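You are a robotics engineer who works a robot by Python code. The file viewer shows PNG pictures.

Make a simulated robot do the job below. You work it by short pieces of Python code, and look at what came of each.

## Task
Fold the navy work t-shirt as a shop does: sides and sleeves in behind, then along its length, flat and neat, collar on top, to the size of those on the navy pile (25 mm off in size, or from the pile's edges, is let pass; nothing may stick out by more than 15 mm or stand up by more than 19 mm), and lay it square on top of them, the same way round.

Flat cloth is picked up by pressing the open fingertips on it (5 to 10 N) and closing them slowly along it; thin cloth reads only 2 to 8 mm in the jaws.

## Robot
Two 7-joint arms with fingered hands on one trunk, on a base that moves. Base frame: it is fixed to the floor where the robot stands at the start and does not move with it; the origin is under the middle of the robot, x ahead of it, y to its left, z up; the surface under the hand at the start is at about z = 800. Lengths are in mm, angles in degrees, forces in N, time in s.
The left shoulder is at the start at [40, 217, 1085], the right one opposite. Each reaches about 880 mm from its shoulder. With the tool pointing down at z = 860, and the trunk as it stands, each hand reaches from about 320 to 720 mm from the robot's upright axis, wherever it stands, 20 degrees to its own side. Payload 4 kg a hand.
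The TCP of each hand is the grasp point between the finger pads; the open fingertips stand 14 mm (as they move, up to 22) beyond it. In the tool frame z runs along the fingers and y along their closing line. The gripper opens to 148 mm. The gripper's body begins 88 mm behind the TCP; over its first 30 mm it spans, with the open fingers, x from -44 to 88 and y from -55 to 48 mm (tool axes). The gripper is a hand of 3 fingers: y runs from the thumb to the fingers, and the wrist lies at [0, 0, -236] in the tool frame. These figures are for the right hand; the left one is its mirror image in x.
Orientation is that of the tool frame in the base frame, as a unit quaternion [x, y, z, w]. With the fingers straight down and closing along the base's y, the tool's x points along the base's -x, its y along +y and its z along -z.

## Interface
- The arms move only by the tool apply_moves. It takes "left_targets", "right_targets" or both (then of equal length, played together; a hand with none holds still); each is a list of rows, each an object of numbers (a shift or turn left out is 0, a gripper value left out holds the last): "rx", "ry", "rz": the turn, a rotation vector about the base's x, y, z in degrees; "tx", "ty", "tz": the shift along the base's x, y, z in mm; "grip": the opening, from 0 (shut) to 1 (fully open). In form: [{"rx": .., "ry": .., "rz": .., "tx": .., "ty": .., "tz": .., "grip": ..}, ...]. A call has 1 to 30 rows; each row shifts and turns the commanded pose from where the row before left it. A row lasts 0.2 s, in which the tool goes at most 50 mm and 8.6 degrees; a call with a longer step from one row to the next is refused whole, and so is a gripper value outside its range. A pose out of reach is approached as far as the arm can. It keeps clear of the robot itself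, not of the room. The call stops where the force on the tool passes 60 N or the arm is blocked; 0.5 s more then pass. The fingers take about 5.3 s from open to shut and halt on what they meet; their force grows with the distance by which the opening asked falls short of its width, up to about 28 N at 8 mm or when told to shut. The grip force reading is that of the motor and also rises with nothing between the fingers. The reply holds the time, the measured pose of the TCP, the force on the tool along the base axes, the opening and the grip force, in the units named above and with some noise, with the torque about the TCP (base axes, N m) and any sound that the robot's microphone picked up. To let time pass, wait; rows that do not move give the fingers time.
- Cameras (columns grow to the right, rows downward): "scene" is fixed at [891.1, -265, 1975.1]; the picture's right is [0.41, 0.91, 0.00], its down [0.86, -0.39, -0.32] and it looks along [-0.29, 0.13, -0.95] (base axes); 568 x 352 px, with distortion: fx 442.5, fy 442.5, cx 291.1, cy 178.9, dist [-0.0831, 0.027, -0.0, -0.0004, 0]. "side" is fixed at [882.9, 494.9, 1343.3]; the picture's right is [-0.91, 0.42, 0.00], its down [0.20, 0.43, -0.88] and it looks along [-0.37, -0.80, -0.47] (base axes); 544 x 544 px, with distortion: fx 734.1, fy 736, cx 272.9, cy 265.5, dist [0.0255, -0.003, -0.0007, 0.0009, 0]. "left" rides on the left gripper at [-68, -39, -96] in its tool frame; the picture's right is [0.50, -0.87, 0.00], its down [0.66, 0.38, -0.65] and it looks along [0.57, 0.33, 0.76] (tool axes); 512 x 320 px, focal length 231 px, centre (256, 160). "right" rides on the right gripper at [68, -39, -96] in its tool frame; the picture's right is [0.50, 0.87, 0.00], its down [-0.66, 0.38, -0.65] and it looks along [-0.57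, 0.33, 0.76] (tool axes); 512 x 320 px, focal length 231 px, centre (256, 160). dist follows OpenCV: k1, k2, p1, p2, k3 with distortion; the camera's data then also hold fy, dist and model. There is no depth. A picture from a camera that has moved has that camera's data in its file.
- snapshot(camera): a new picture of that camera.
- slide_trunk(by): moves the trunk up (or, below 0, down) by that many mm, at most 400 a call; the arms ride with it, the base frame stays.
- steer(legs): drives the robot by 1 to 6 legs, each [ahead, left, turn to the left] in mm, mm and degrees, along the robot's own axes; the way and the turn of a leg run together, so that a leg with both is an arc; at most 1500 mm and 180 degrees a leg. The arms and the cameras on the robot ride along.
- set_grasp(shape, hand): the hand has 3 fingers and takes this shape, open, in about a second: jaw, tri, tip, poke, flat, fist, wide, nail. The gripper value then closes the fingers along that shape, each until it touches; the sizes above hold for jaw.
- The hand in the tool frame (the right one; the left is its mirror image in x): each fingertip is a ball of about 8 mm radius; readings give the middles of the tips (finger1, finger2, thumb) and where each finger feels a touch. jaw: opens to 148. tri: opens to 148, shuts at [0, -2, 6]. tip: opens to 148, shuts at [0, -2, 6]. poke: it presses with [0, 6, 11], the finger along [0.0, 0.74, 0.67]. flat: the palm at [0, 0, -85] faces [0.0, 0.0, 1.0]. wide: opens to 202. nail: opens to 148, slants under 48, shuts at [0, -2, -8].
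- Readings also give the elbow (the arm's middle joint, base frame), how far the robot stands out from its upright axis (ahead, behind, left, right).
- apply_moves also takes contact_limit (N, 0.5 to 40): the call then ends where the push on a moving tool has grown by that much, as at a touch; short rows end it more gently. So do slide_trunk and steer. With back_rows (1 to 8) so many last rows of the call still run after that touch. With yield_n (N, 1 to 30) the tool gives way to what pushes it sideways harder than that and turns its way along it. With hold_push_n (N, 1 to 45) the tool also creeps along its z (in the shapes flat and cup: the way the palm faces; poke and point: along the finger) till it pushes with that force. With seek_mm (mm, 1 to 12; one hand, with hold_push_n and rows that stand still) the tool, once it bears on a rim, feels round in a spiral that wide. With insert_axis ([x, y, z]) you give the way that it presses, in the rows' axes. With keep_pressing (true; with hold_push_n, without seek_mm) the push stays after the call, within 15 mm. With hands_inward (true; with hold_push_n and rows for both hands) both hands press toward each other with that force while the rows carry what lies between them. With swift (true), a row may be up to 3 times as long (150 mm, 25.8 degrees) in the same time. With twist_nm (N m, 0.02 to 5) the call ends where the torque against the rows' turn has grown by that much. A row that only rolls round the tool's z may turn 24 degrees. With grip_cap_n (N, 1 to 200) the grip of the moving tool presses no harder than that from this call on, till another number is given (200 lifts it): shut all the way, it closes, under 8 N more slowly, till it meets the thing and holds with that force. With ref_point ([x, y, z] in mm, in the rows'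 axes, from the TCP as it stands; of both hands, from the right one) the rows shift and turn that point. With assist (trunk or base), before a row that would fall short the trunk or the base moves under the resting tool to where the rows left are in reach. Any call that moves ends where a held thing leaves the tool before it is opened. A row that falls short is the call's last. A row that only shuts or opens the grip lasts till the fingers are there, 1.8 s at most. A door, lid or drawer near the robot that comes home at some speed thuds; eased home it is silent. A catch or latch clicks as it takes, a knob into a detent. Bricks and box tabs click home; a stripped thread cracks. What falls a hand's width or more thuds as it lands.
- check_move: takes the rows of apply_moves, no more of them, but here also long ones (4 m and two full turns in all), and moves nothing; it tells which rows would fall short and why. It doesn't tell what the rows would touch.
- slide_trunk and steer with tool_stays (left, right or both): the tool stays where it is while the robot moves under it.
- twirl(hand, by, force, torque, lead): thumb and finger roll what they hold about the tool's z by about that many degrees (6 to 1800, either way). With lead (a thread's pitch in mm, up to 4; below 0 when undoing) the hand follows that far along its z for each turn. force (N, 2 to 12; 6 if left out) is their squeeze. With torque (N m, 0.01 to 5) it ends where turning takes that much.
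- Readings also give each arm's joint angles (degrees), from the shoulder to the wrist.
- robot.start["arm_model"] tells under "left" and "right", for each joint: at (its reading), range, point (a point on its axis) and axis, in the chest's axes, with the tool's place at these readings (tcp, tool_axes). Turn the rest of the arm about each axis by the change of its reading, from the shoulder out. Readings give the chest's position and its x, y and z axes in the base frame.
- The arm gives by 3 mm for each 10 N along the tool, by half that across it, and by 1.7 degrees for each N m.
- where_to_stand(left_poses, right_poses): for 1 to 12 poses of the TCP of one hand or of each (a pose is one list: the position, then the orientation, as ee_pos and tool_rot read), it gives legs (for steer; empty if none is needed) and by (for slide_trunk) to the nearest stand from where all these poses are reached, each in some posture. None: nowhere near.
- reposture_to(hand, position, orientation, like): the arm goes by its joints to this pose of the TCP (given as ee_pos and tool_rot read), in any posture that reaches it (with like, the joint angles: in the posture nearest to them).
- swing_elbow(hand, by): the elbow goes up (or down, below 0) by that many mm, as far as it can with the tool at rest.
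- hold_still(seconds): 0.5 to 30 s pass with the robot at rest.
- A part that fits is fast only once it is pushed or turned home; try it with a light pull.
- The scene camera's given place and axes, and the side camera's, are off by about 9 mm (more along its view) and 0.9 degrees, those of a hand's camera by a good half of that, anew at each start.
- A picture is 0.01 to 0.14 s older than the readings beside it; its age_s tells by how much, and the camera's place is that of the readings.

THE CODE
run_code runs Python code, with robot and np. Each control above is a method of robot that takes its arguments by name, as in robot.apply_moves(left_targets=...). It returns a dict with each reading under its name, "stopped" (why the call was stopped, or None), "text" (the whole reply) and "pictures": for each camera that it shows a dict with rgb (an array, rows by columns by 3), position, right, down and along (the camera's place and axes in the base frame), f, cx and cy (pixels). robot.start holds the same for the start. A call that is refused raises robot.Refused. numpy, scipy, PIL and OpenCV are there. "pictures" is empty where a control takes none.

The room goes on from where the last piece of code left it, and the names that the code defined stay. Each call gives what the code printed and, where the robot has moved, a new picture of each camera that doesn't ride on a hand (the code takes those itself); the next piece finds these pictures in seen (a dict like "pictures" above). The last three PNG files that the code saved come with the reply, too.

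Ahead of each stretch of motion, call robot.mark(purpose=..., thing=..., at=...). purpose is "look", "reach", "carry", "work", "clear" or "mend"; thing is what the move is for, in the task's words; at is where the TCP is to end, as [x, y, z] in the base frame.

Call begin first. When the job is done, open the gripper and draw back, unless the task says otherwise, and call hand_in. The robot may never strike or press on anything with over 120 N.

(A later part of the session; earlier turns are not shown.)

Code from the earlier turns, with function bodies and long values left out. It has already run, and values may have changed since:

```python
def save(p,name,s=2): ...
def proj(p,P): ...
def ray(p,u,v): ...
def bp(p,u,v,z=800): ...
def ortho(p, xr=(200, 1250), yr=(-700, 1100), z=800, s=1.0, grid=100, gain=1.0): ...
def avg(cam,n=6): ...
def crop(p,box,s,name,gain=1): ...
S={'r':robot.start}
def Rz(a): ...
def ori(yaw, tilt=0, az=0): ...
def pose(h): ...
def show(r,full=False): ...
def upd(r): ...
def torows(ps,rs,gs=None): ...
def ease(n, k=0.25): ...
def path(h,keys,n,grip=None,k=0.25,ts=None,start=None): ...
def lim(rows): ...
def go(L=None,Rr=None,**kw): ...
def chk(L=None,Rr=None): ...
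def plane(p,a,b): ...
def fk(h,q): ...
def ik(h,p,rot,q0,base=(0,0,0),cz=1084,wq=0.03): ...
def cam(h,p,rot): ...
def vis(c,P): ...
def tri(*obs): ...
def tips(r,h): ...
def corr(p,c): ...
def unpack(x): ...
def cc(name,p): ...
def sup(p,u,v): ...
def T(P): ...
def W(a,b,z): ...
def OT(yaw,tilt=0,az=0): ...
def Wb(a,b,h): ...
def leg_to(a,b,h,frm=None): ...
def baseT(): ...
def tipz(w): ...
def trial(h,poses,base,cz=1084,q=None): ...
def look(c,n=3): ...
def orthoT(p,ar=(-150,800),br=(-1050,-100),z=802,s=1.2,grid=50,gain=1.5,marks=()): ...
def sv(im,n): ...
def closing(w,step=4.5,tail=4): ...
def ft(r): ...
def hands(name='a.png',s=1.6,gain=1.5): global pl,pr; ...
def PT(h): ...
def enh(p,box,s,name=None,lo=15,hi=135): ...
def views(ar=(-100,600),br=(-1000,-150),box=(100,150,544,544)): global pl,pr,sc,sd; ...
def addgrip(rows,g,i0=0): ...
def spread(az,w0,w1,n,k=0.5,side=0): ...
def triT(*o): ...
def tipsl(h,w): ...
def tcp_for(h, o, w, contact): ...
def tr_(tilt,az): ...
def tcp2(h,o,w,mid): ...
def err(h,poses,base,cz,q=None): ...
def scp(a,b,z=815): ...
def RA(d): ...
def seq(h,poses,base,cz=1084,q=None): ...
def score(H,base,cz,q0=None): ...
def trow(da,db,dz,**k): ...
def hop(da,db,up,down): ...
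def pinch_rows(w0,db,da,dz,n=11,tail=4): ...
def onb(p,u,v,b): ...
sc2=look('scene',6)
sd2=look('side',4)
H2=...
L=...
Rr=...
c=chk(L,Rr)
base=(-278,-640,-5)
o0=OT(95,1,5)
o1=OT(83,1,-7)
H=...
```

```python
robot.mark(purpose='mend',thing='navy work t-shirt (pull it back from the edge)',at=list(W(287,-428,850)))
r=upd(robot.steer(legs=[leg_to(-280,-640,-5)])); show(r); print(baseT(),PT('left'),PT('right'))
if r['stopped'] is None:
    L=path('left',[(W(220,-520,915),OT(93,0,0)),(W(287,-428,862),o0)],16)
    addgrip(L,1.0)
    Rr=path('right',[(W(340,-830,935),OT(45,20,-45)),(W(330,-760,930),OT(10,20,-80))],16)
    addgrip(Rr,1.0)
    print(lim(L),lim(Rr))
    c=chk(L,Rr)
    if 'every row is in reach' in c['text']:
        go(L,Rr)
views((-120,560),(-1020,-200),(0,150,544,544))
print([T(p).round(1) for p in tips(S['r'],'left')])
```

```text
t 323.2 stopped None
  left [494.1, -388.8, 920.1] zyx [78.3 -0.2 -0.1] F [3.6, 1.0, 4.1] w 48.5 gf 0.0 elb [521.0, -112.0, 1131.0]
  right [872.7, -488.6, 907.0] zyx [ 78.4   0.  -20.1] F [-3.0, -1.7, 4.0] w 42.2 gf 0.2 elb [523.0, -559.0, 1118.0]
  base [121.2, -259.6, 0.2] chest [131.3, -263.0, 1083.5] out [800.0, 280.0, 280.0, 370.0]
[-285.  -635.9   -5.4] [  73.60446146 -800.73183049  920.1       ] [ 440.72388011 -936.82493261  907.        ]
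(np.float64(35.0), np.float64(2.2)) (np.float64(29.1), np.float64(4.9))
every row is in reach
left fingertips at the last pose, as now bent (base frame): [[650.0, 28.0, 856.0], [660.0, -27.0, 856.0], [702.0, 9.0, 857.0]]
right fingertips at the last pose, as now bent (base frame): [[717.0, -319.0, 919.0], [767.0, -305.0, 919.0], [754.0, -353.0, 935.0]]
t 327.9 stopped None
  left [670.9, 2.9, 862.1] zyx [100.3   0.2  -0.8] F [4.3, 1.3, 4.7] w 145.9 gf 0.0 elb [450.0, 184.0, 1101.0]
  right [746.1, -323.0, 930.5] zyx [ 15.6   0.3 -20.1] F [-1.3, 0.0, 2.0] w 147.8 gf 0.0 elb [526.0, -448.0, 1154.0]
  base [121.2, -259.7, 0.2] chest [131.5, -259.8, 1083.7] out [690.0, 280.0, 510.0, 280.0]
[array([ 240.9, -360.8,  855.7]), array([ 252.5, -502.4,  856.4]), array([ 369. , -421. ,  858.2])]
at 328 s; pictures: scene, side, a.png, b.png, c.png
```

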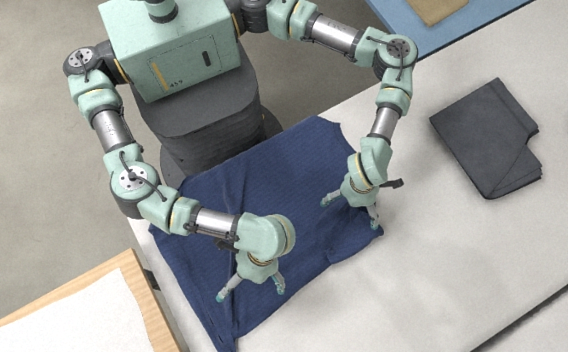

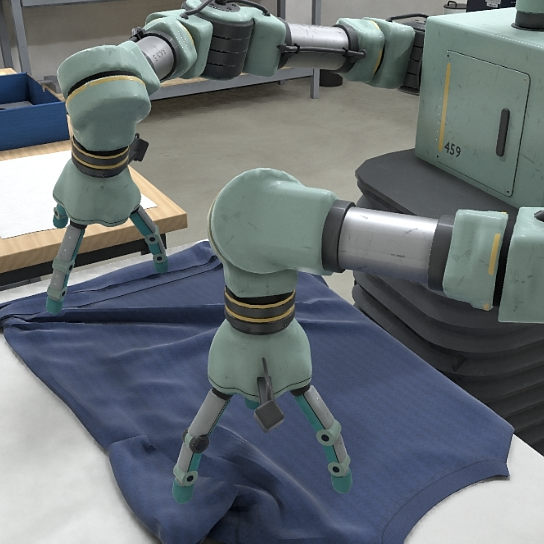

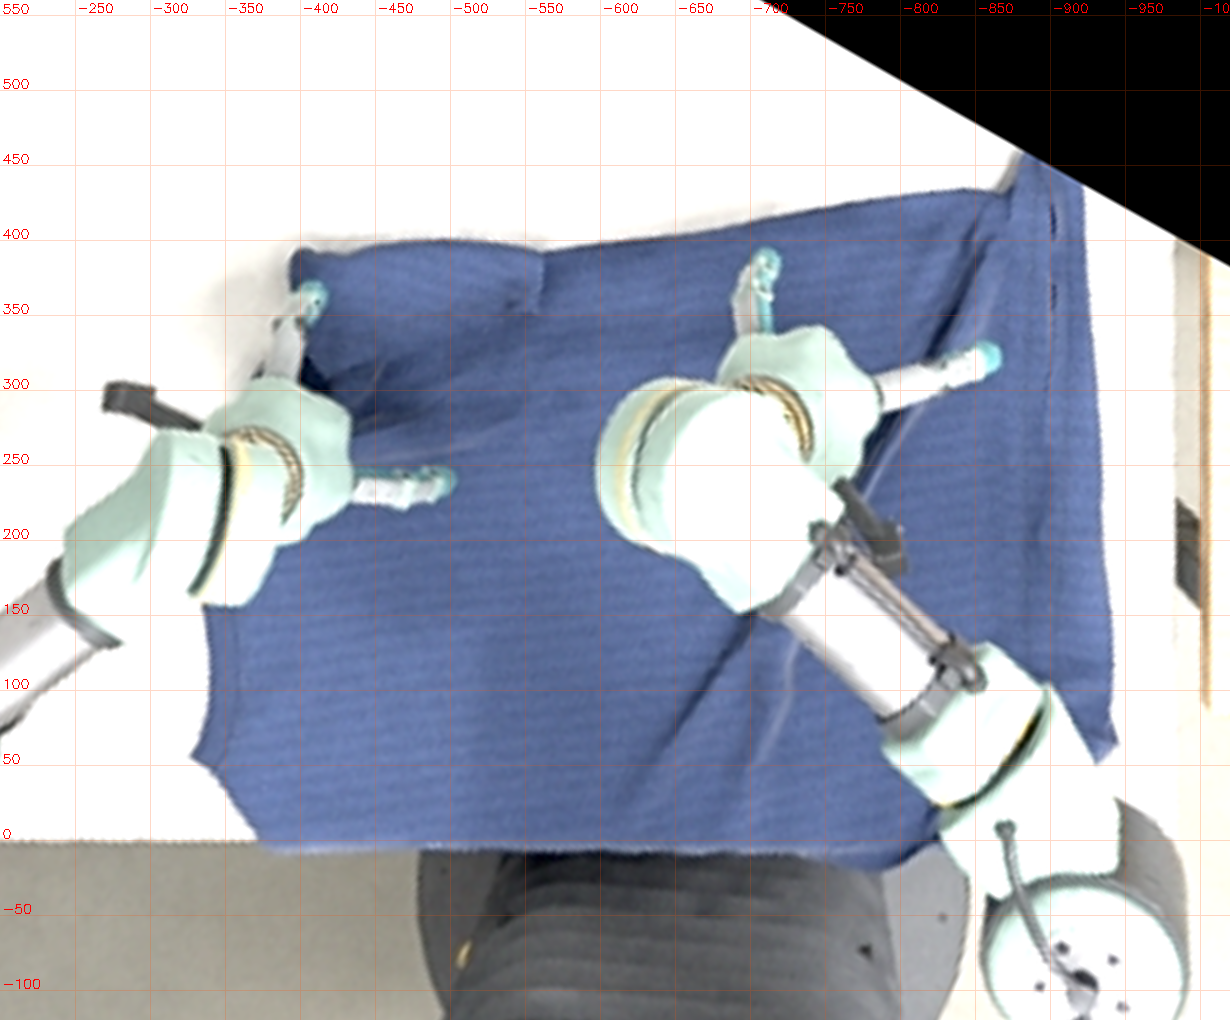

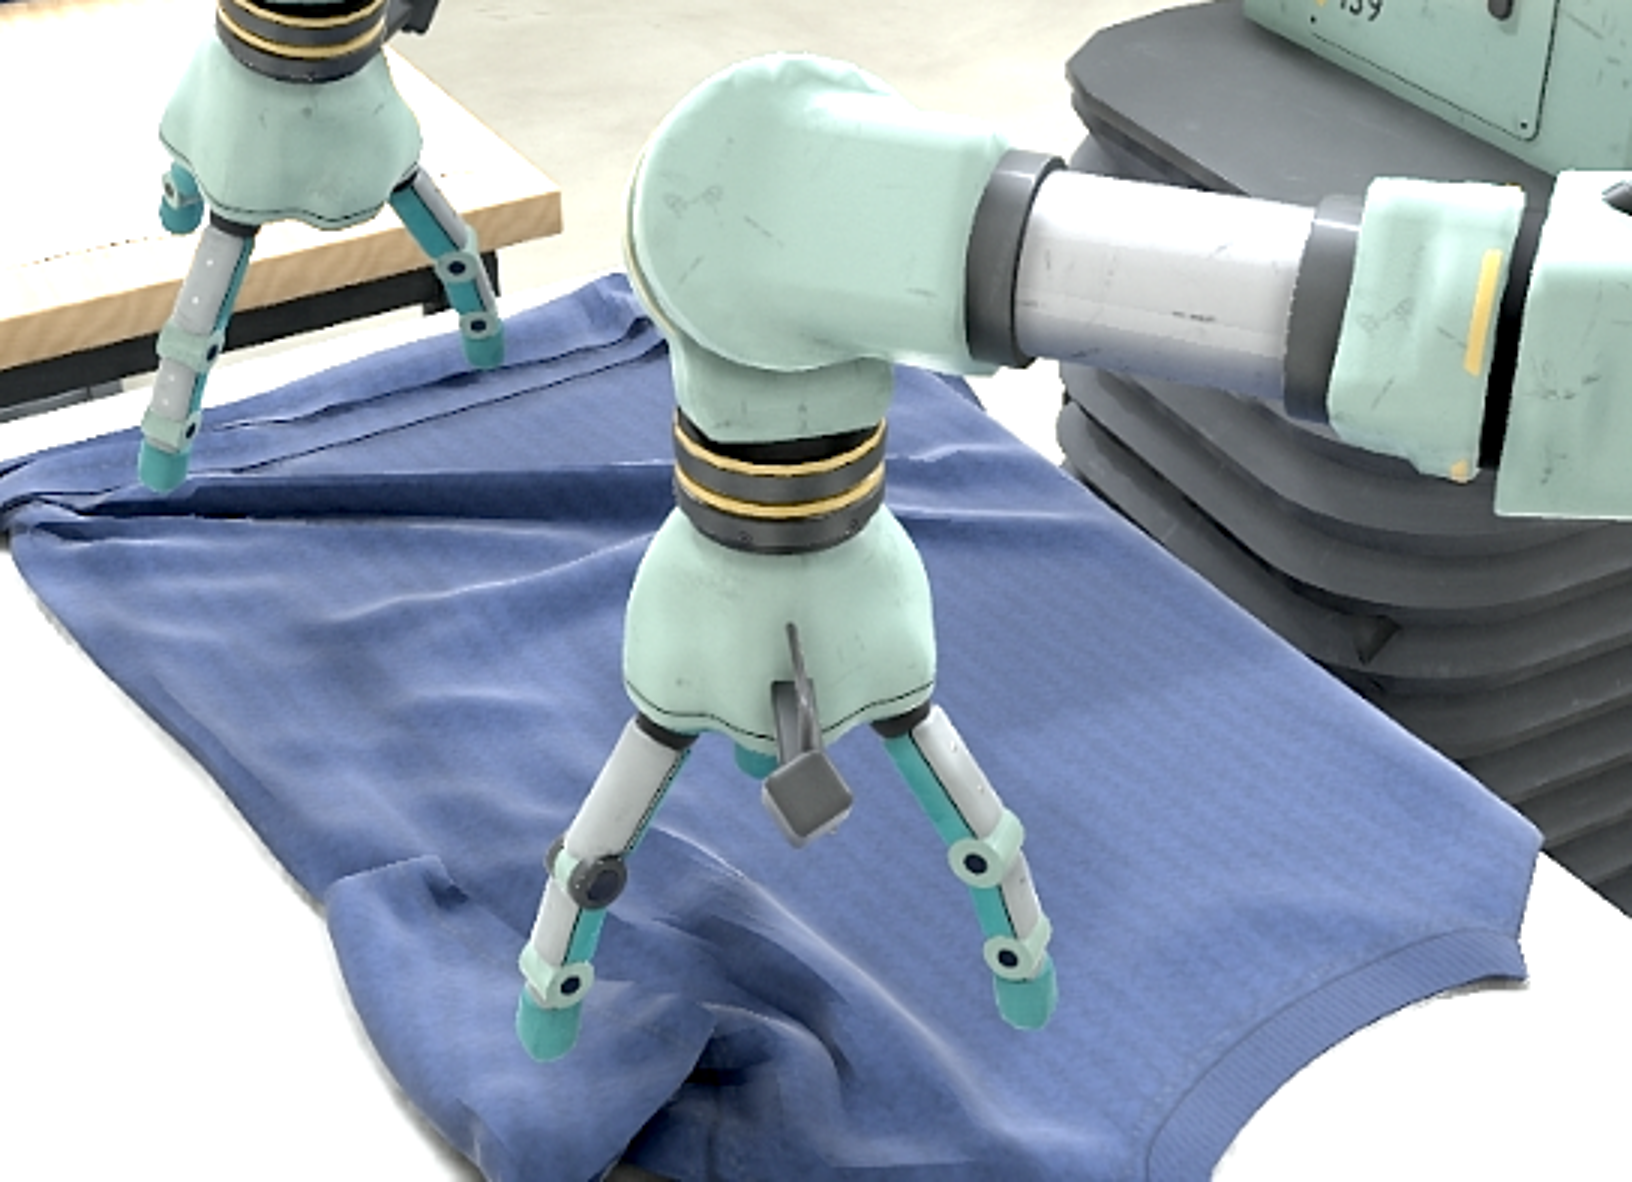

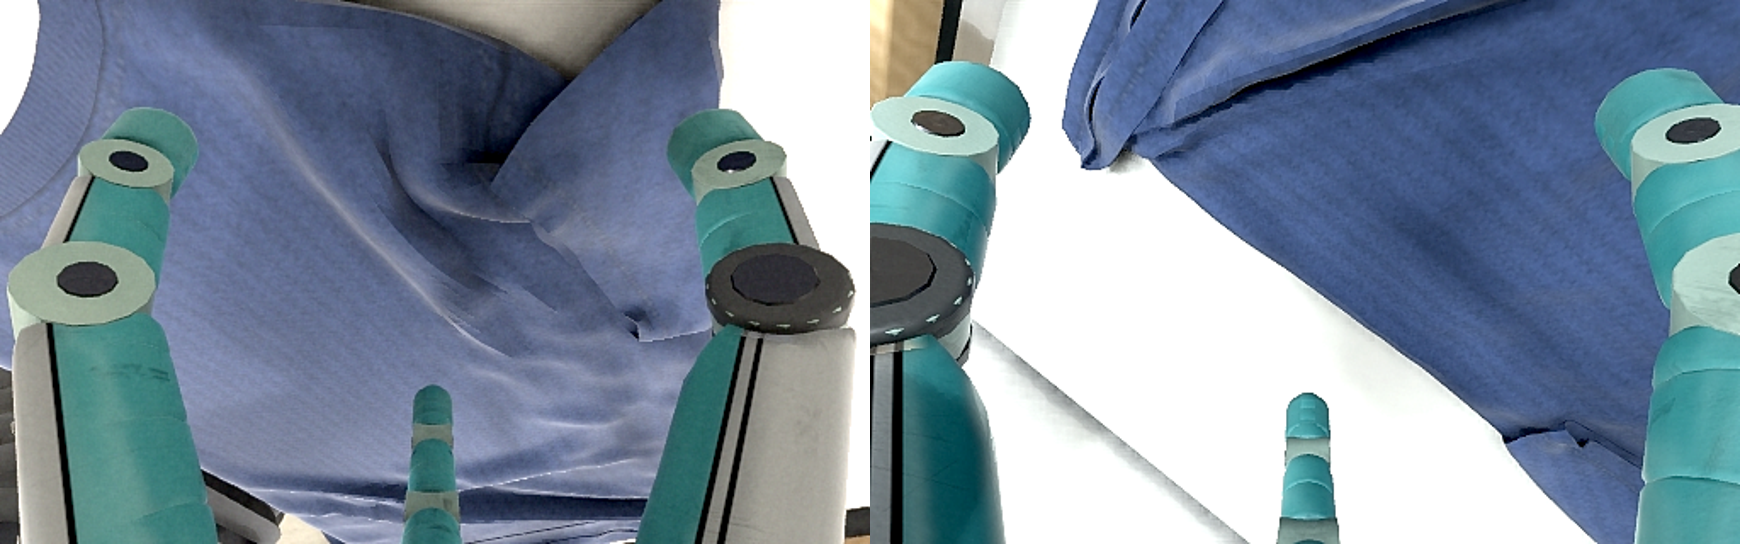

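```python
robot.mark(purpose='mend',thing='navy work t-shirt (pull it back from the edge)',at=list(W(396,-343,815)))
r=go([trow(0,0,-10),trow(0,0,-16),trow(0,0,-12),trow(0,0,-6),trow(0,0,-2.5),trow(0,0,-1)],None)
print([T(p).round(1) for p in tips(S['r'],'left')])
p,o=pose('left')
L=path('left',[(W(345,-400,p[2]),OT(89,1,-1)),(W(396,-343,p[2]),OT(83,1,-7))],16)
print(lim(L)); c=chk(L,None)
if 'every row is in reach' in c['text']:
    r=go(L,None,hold_push_n=13,insert_axis=[0,0,-1])
views((-120,600),(-1000,-150),(0,150,544,544))
print([T(p).round(1) for p in tips(S['r'],'left')])
```

```text
t 329.6 stopped None
  left [670.8, 2.3, 816.5] zyx [100.4   0.2  -1.2] F [3.5, 1.4, 9.5] w 147.2 gf 0.1 elb [451.0, 184.0, 1074.0]
  right [745.5, -323.4, 930.5] zyx [ 15.6   0.3 -20.1] F [-0.7, 0.1, 1.7] w 147.8 gf 0.1 elb [526.0, -448.0, 1154.0]
  base [121.2, -259.7, 0.2] chest [130.8, -260.0, 1083.8] out [690.0, 280.0, 510.0, 280.0]
[array([ 240.7, -361.4,  809.9]), array([ 252.5, -503.1,  810.5]), array([ 370.3, -421.5,  812.4])]
(np.float64(11.0), np.float64(1.0))
every row is in reach
left fingertips at the last pose, as now bent (base frame): [[731.0, 171.0, 808.0], [728.0, 29.0, 808.0], [853.0, 97.0, 810.0]]
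t 333.6 stopped None
  left [771.7, 96.4, 815.6] zyx [88.9 -0.  -1.1] F [4.0, -1.5, 12.6] w 145.9 gf 0.1 elb [486.0, 131.0, 1078.0]
  right [745.4, -324.1, 930.3] zyx [ 15.6   0.3 -20.1] F [0.0, 0.4, 1.4] w 147.8 gf 0.0 elb [526.0, -448.0, 1153.0]
  base [121.2, -259.7, 0.2] chest [130.7, -260.8, 1083.7] out [740.0, 280.0, 460.0, 280.0]
[array([ 364.6, -269.6,  809.3]), array([ 347.9, -411.6,  808.6]), array([ 477.8, -354.4,  812.1])]
at 334 s; pictures: scene, side, a.png, b.png, c.png
```

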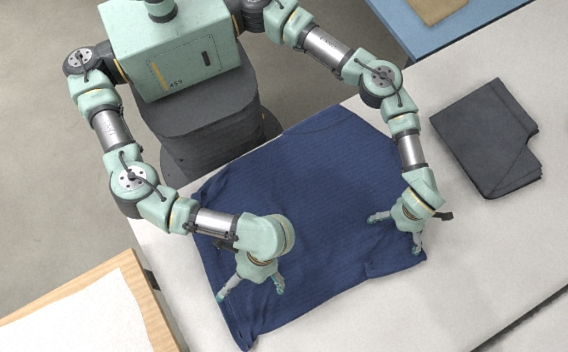

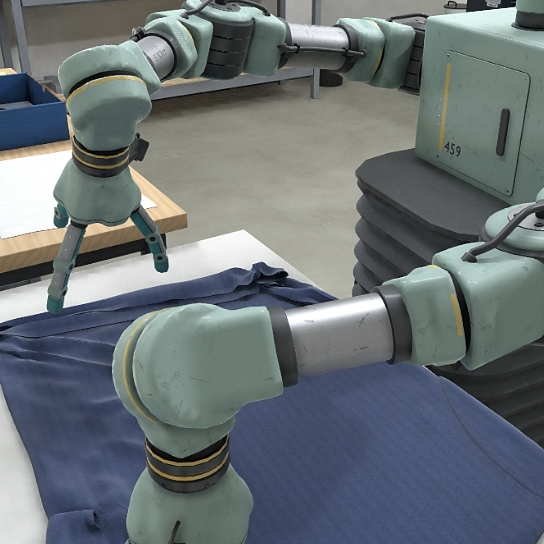

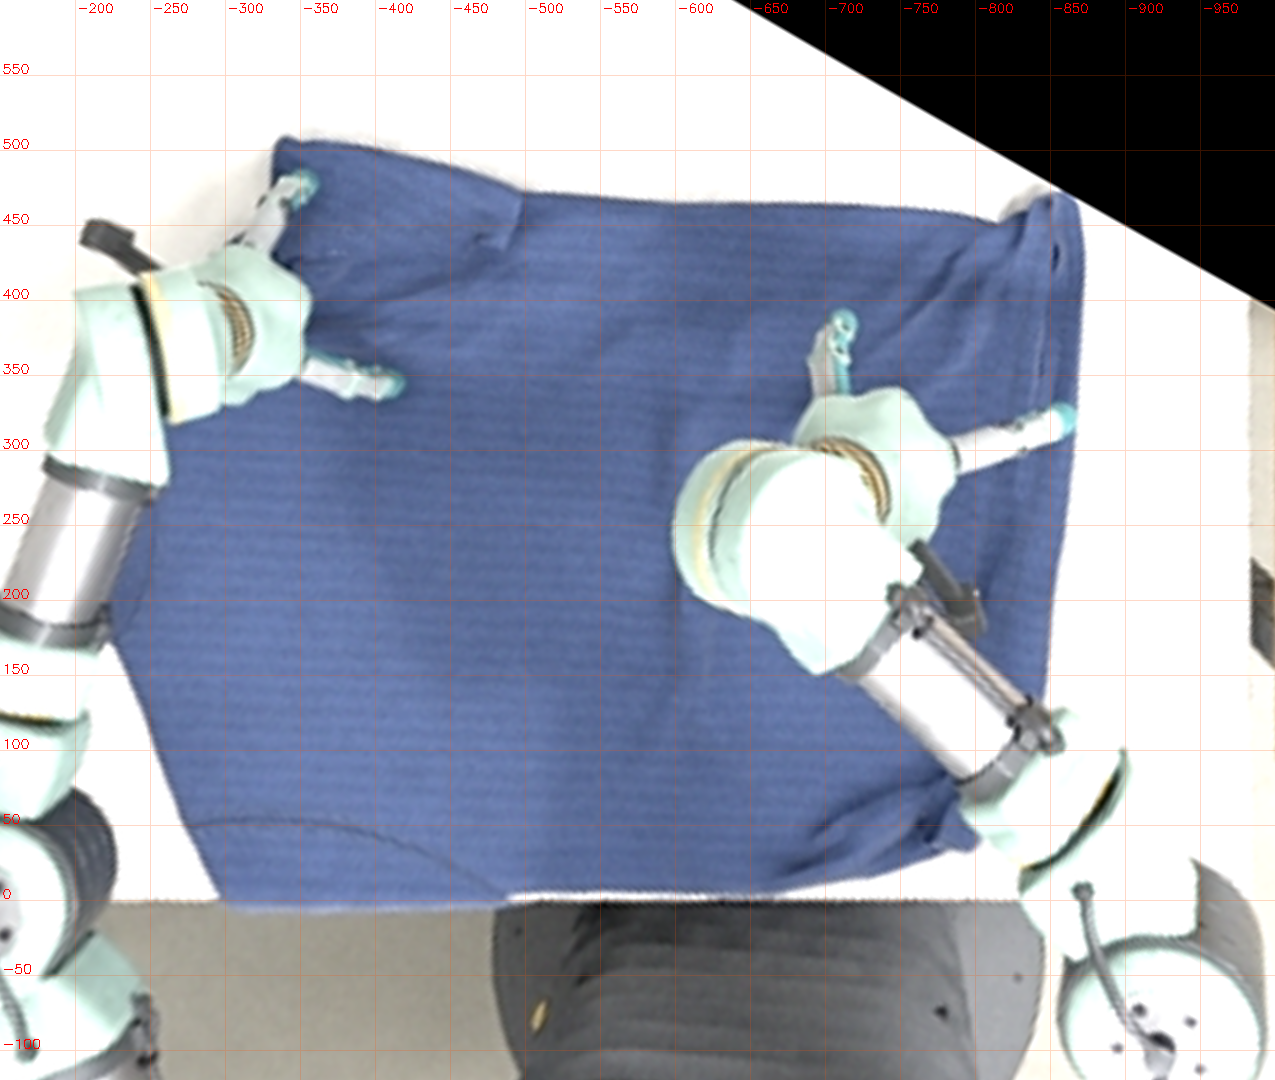

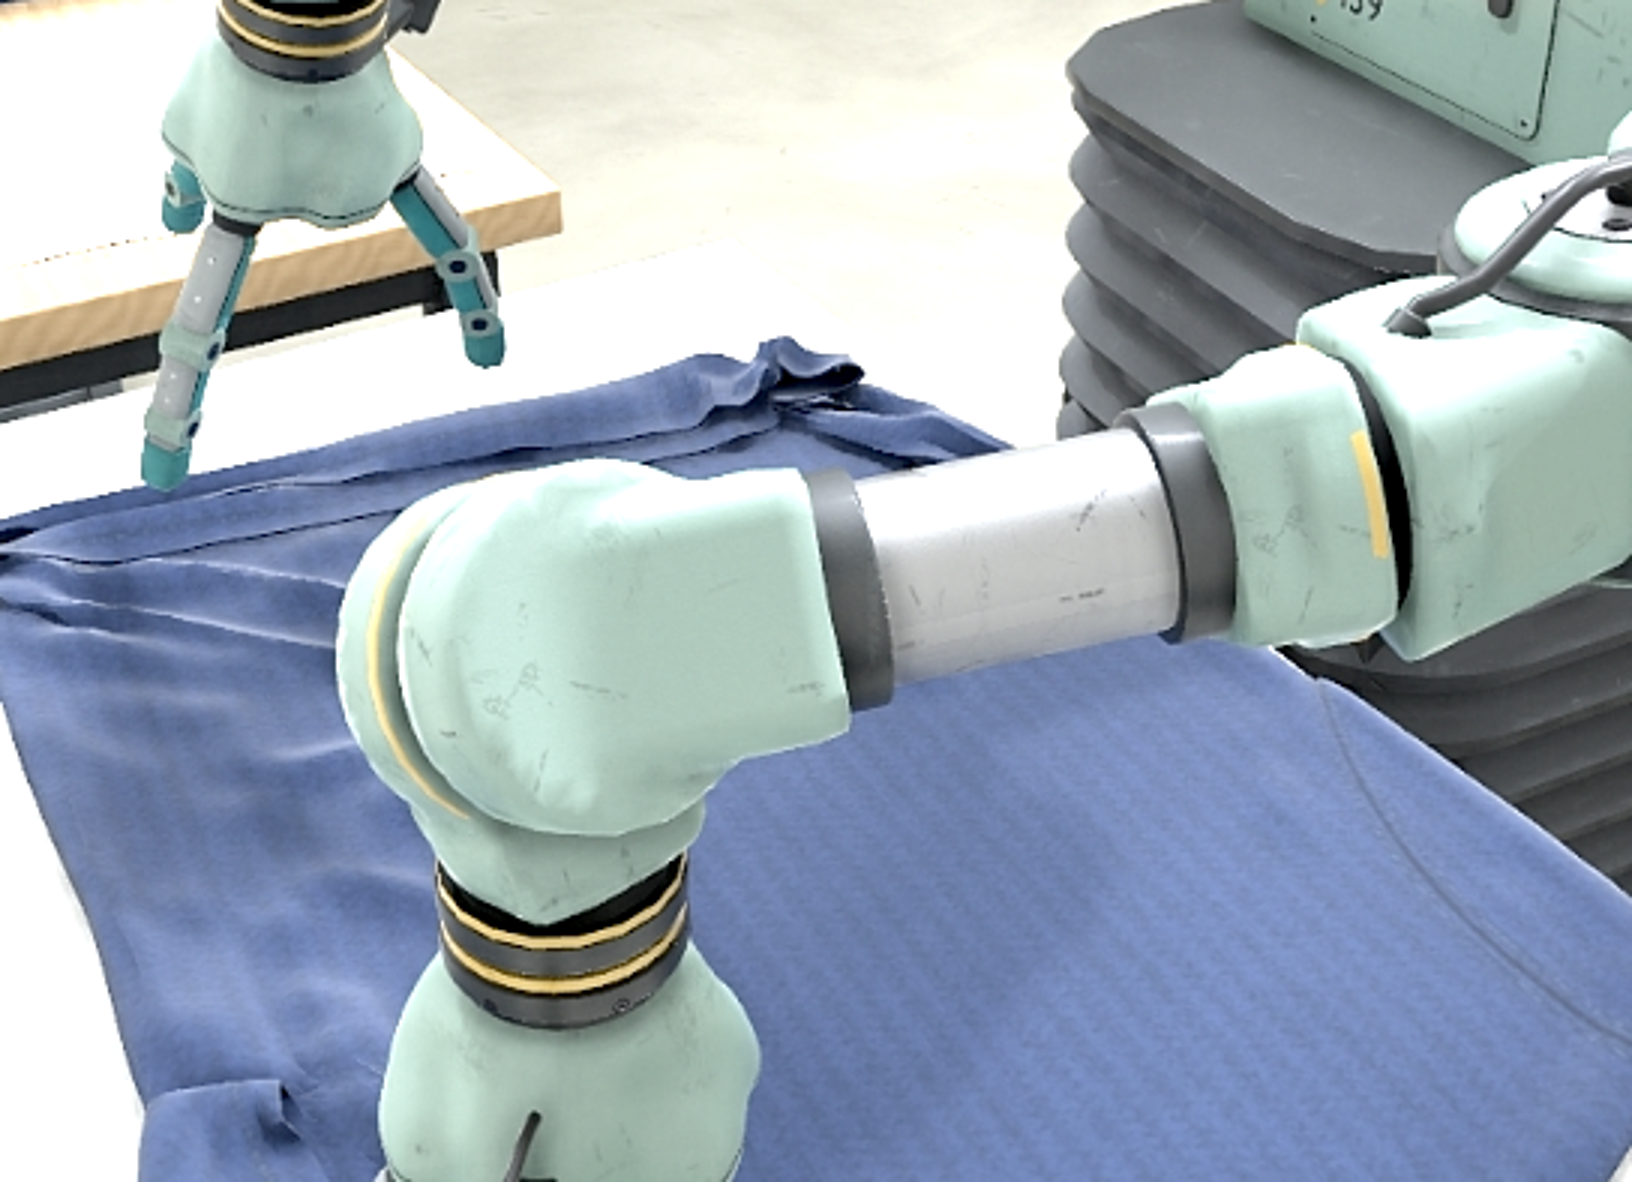

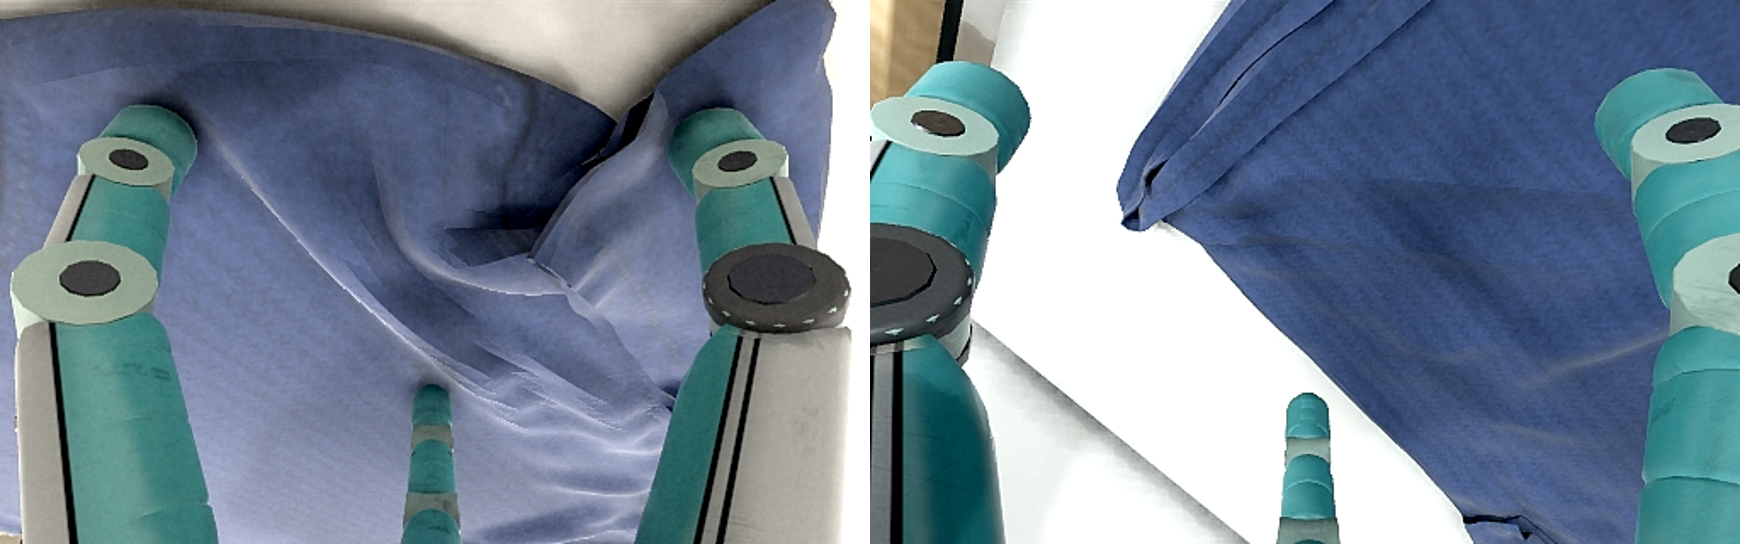

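```python
oS=OT(0,22,-90)
pA=tcp2('right',oS,148,W(352,-735,830)); pB=tcp2('right',oS,148,W(358,-780,805)); pC=tcp2('right',oS,148,W(378,-905,804.5)); pD=tcp2('right',oS,148,W(380,-922,812))
print(T(pA),T(pB),T(pC))
for p in (pC,pD): print('thumb',T(p+oS.apply(tipsl('right',148)[2])))
```

```text
[ 352.         -770.76689848  858.92197346] [ 358.         -815.76689848  833.92197346] [ 378.         -940.76689848  833.42197346]
thumb [  378.         -1019.04361411   858.57661099]
thumb [  380.         -1036.04361411   866.07661099]
at 334 s; pictures: none, as the robot has not moved
```

```python
oS=OT(0,35,-90)
pA=tcp2('right',oS,148,W(352,-745,828)); pB=tcp2('right',oS,148,W(357,-782,805)); pC=tcp2('right',oS,148,W(376,-905,804.5)); pD=tcp2('right',oS,148,W(378,-925,815))
print('thumb',T(pC+oS.apply(tipsl('right',148)[2])))
Ra=path('right',[(pA,oS),(pB,oS)],9)
Rb=path('right',[(pC,oS)],14,start=(pB,oS),k=0.15)
Rc=path('right',[(pD,oS),(pD+np.array([0,0,45])+W(-20,10,0)-W(0,0,0),oS)],6,start=(pC,oS))
print(lim(Ra),lim(Rb),lim(Rc)); c=chk(None,Ra+Rb+Rc)
if 'every row is in reach' in c['text']:
    robot.mark(purpose='mend',thing='navy work t-shirt (stroke the hem open)',at=list(pC))
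    r=go(None,Ra); print([T(p).round(1) for p in tips(r,'right')])
    r=go(None,Rb+Rc)
views((-120,600),(-1000,-150),(0,150,544,544))
```

```text
thumb [  376.         -1005.75570145   883.04990167]
(np.float64(16.9), np.float64(3.6)) (np.float64(10.0), np.float64(0.0)) (np.float64(17.8), np.float64(0.0))
every row is in reach
right fingertips at the last pose, as now bent (base frame): [[718.0, -481.0, 868.0], [859.0, -467.0, 868.0], [798.0, -574.0, 939.0]]
t 336.7 stopped None
  left [771.6, 98.1, 815.9] zyx [88.9 -0.1 -1.4] F [3.5, 0.2, 11.7] w 147.2 gf 0.0 elb [485.0, 133.0, 1079.0]
  right [778.6, -371.6, 841.2] zyx [  5.8  -0.3 -35.1] F [0.7, 0.6, 1.3] w 147.8 gf 0.0 elb [519.0, -378.0, 1069.0]
  base [121.2, -259.7, 0.2] chest [130.7, -260.2, 1084.7] out [740.0, 280.0, 460.0, 280.0]
[array([ 288.5, -782.4,  811.9]), array([ 430.1, -780.6,  813.5]), array([ 358.2, -882.2,  882.9])]
t 342.3 stopped None
  left [771.6, 98.1, 816.0] zyx [88.9 -0.2 -1.3] F [3.4, 1.4, 12.0] w 147.5 gf 0.2 elb [485.0, 133.0, 1079.0]
  right [792.2, -503.6, 897.0] zyx [  5.7  -0.2 -35. ] F [0.3, -0.6, 1.7] w 147.8 gf 0.0 elb [530.0, -504.0, 1129.0]
  base [121.2, -259.7, 0.2] chest [130.8, -260.8, 1085.4] out [740.0, 280.0, 460.0, 330.0]
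at 342 s; pictures: scene, side, a.png, b.png, c.png
```

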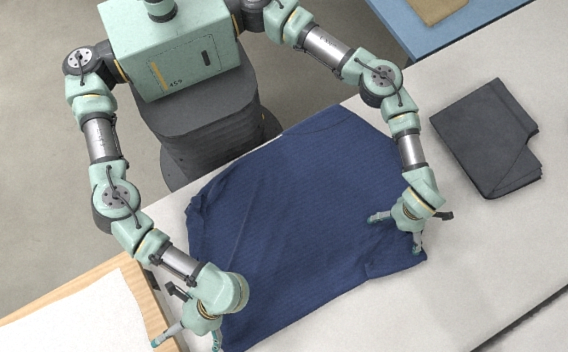

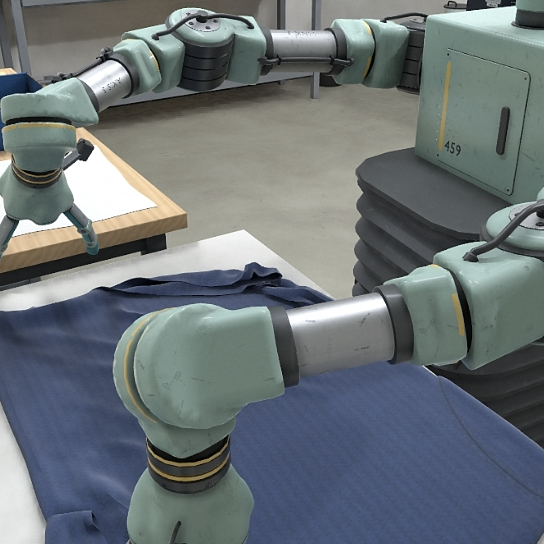

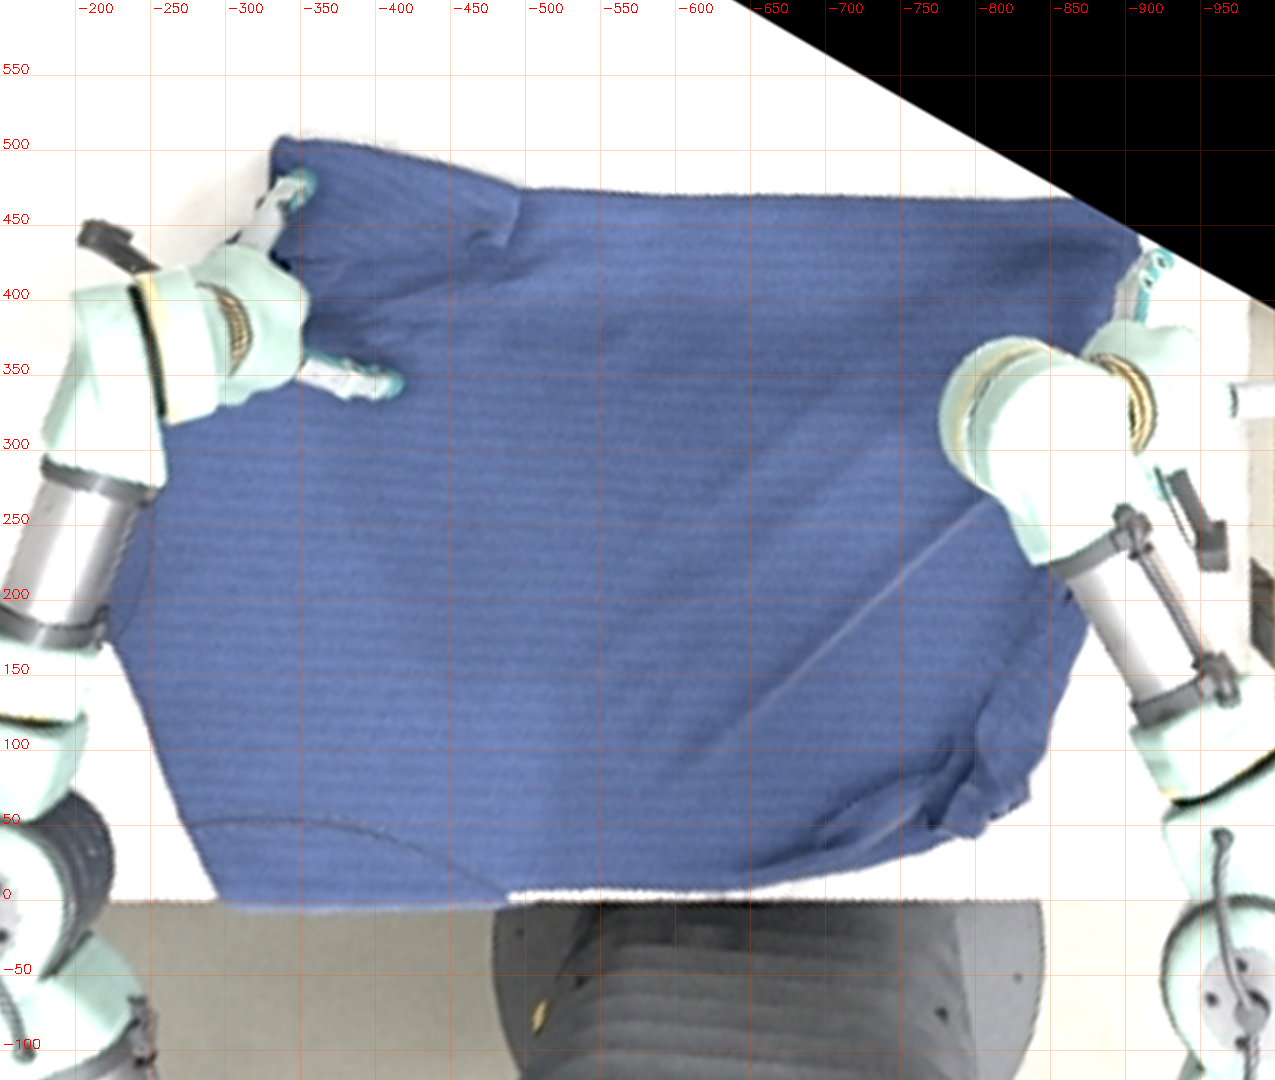

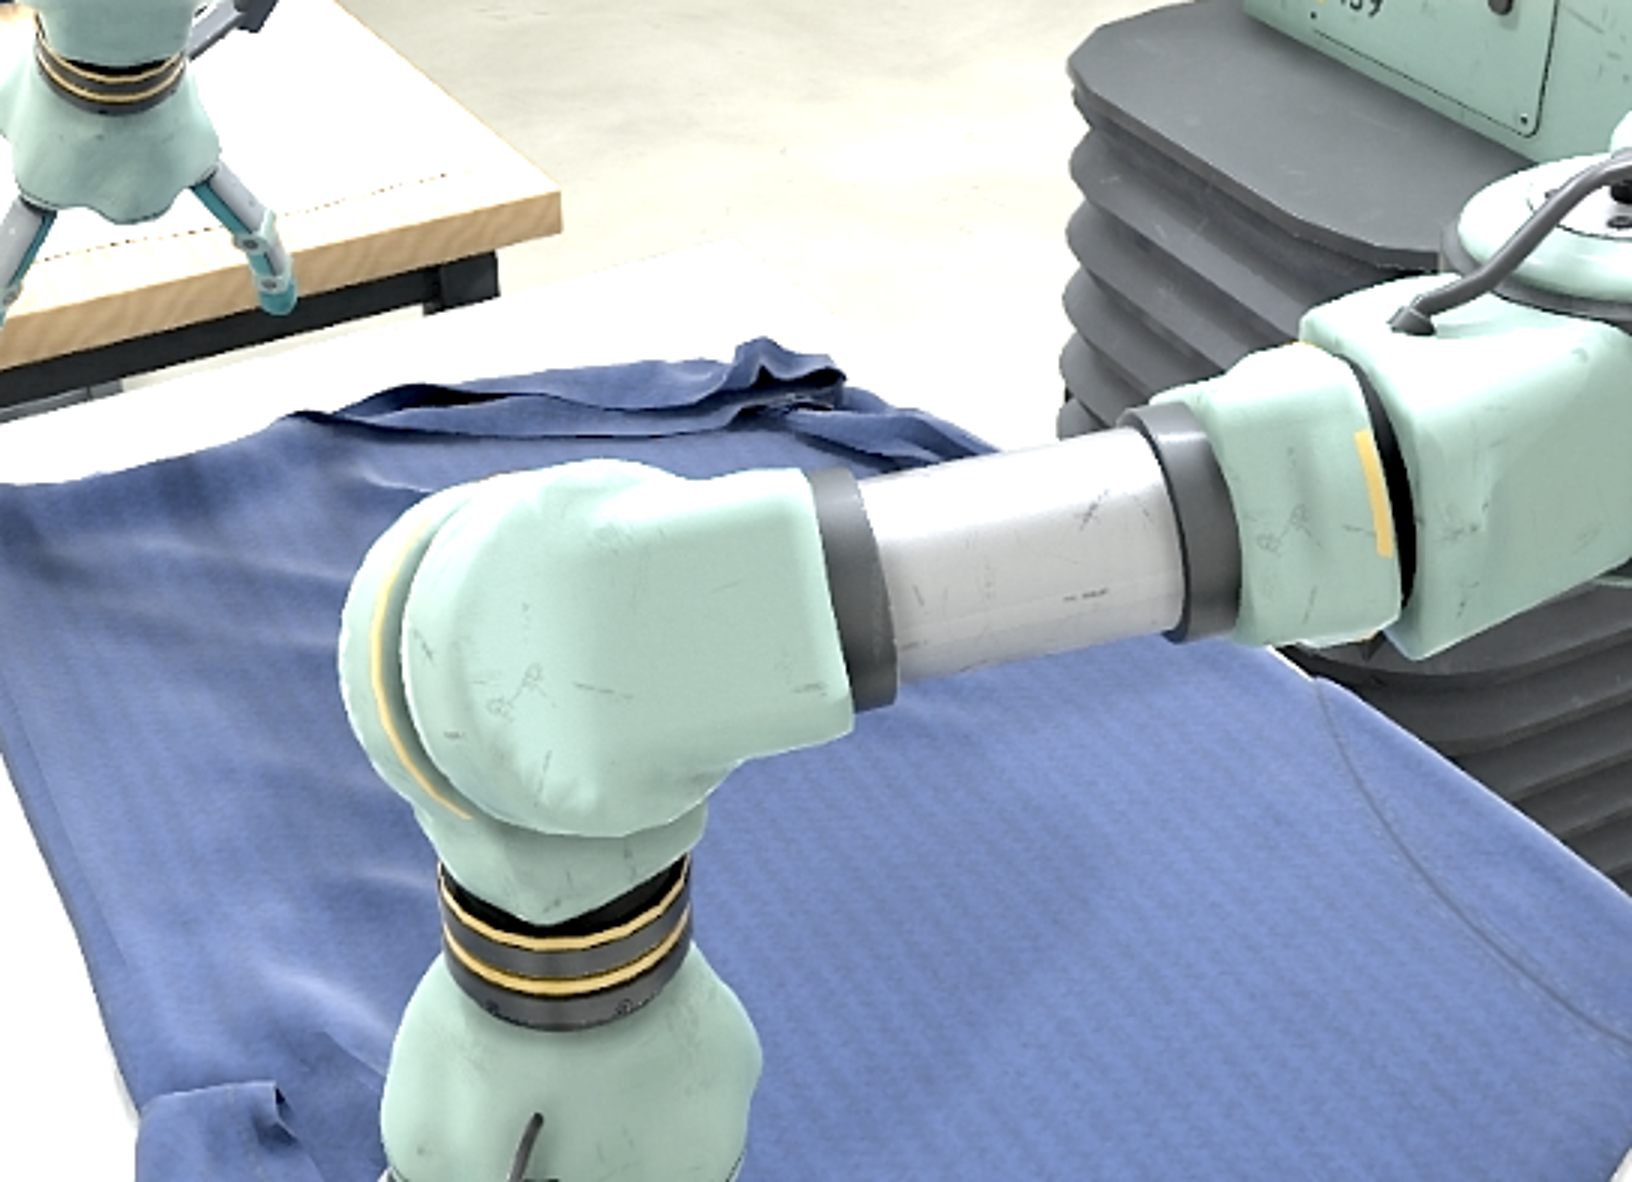

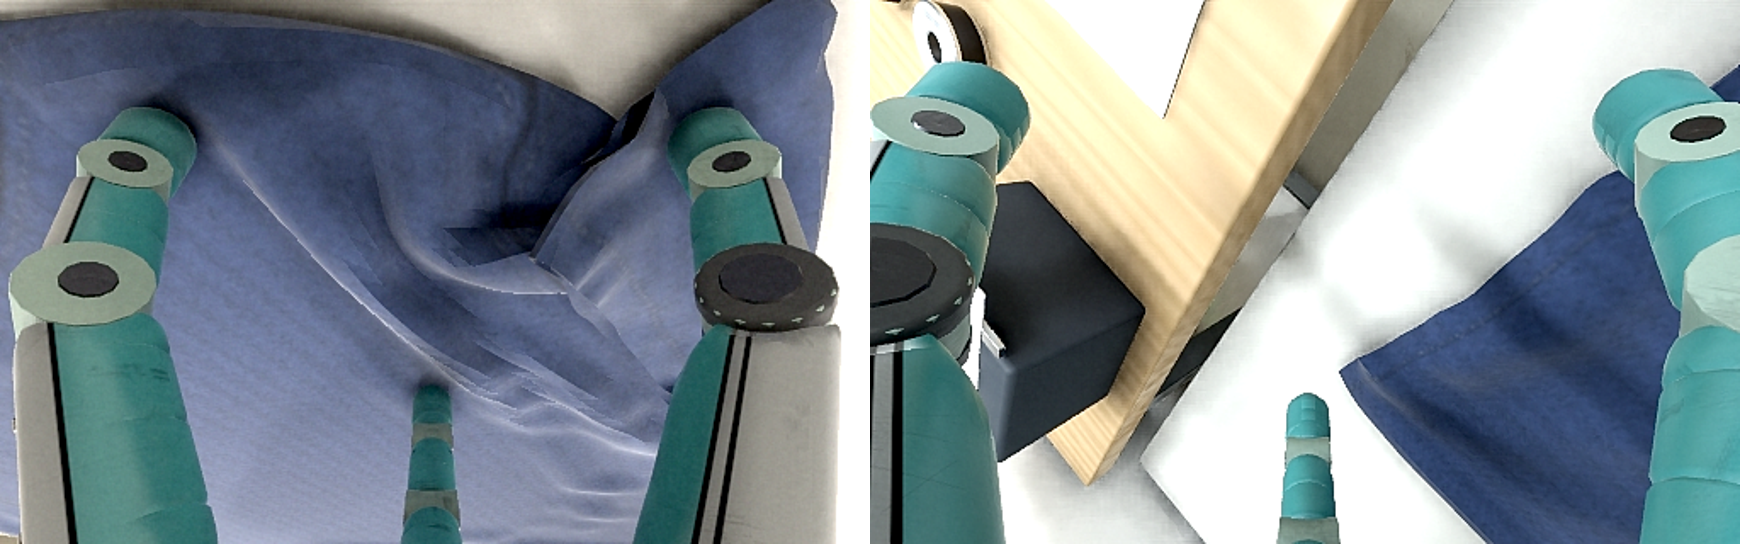

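```python
oS=OT(-24,33,-114); w=84
pT=tcp2('right',oS,w,W(190,-770,870))
pA=tcp2('right',oS,w,W(158,-720,830)); pB=tcp2('right',oS,w,W(143,-752,805)); pC=tcp2('right',oS,w,W(68,-915,804.5)); pD=tcp2('right',oS,w,W(60,-933,813))
print([T(pB+oS.apply(t)).round() for t in tipsl('right',w)],[T(pC+oS.apply(t)).round() for t in tipsl('right',w)])
Ra=path('right',[(pT,oS),(pA,oS),(pB,oS)],16); addgrip(Ra,w/148)
Rb=path('right',[(pC,oS)],18,start=(pB,oS),k=0.15)
Rc=path('right',[(pD,oS),(pD+np.array([0,0,50])+W(20,10,0)-W(0,0,0),oS)],6,start=(pC,oS))
print(lim(Ra),lim(Rb),lim(Rc)); c=chk(None,Ra); c2=chk(None,path('right',[(pT,oS),(pB,oS),(pC,oS),(pD,oS)],28))
if 'every row is in reach' in c['text'] and 'every row is in reach' in c2['text']:
    robot.mark(purpose='mend',thing='navy work t-shirt (stroke the hem open)',at=list(pC))
    r=go(None,Ra); print([T(p).round(1) for p in tips(r,'right')])
    r=go(None,Rb+Rc)
views((-120,600),(-1000,-150),(0,150,544,544))
```

```text
[array([ 103., -734.,  813.]), array([ 183., -770.,  813.]), array([ 117., -809.,  854.])] [array([  28., -897.,  812.]), array([ 108., -933.,  812.]), array([  42., -972.,  853.])]
(np.float64(31.5), np.float64(2.7)) (np.float64(11.2), np.float64(0.0)) (np.float64(19.2), np.float64(0.0))
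every row is in reach
right fingertips at the last pose, as now bent (base frame): [[495.0, -299.0, 804.0], [629.0, -344.0, 804.0], [529.0, -419.0, 871.0]]
every row is in reach
right fingertips at the last pose, as now bent (base frame): [[430.0, -487.0, 812.0], [564.0, -532.0, 812.0], [464.0, -607.0, 879.0]]
t 346.3 stopped None
  left [771.5, 97.9, 816.0] zyx [88.9 -0.2 -1.3] F [4.0, -0.4, 11.9] w 147.2 gf 0.1 elb [485.0, 132.0, 1078.0]
  right [551.6, -350.5, 831.7] zyx [-18.7  -0.3 -33.3] F [1.2, 0.5, 0.2] w 84.2 gf 0.1 elb [533.0, -493.0, 1102.0]
  base [121.2, -259.7, 0.2] chest [130.3, -260.6, 1083.8] out [740.0, 280.0, 460.0, 300.0]
[array([ 102.7, -734.2,  812.7]), array([ 181. , -769.5,  812.8]), array([ 115.7, -809.1,  854.6])]
t 351.8 stopped None
  left [771.9, 97.8, 816.0] zyx [88.9 -0.2 -1.5] F [4.0, 1.4, 13.0] w 147.5 gf 0.1 elb [486.0, 131.0, 1078.0]
  right [504.5, -526.8, 890.3] zyx [-18.7  -0.2 -33.2] F [1.1, 0.3, 0.0] w 84.2 gf 0.1 elb [473.0, -666.0, 1158.0]
  base [121.2, -259.7, 0.2] chest [130.1, -261.5, 1083.8] out [740.0, 280.0, 460.0, 480.0]
at 352 s; pictures: scene, side, a.png, b.png, c.png
```

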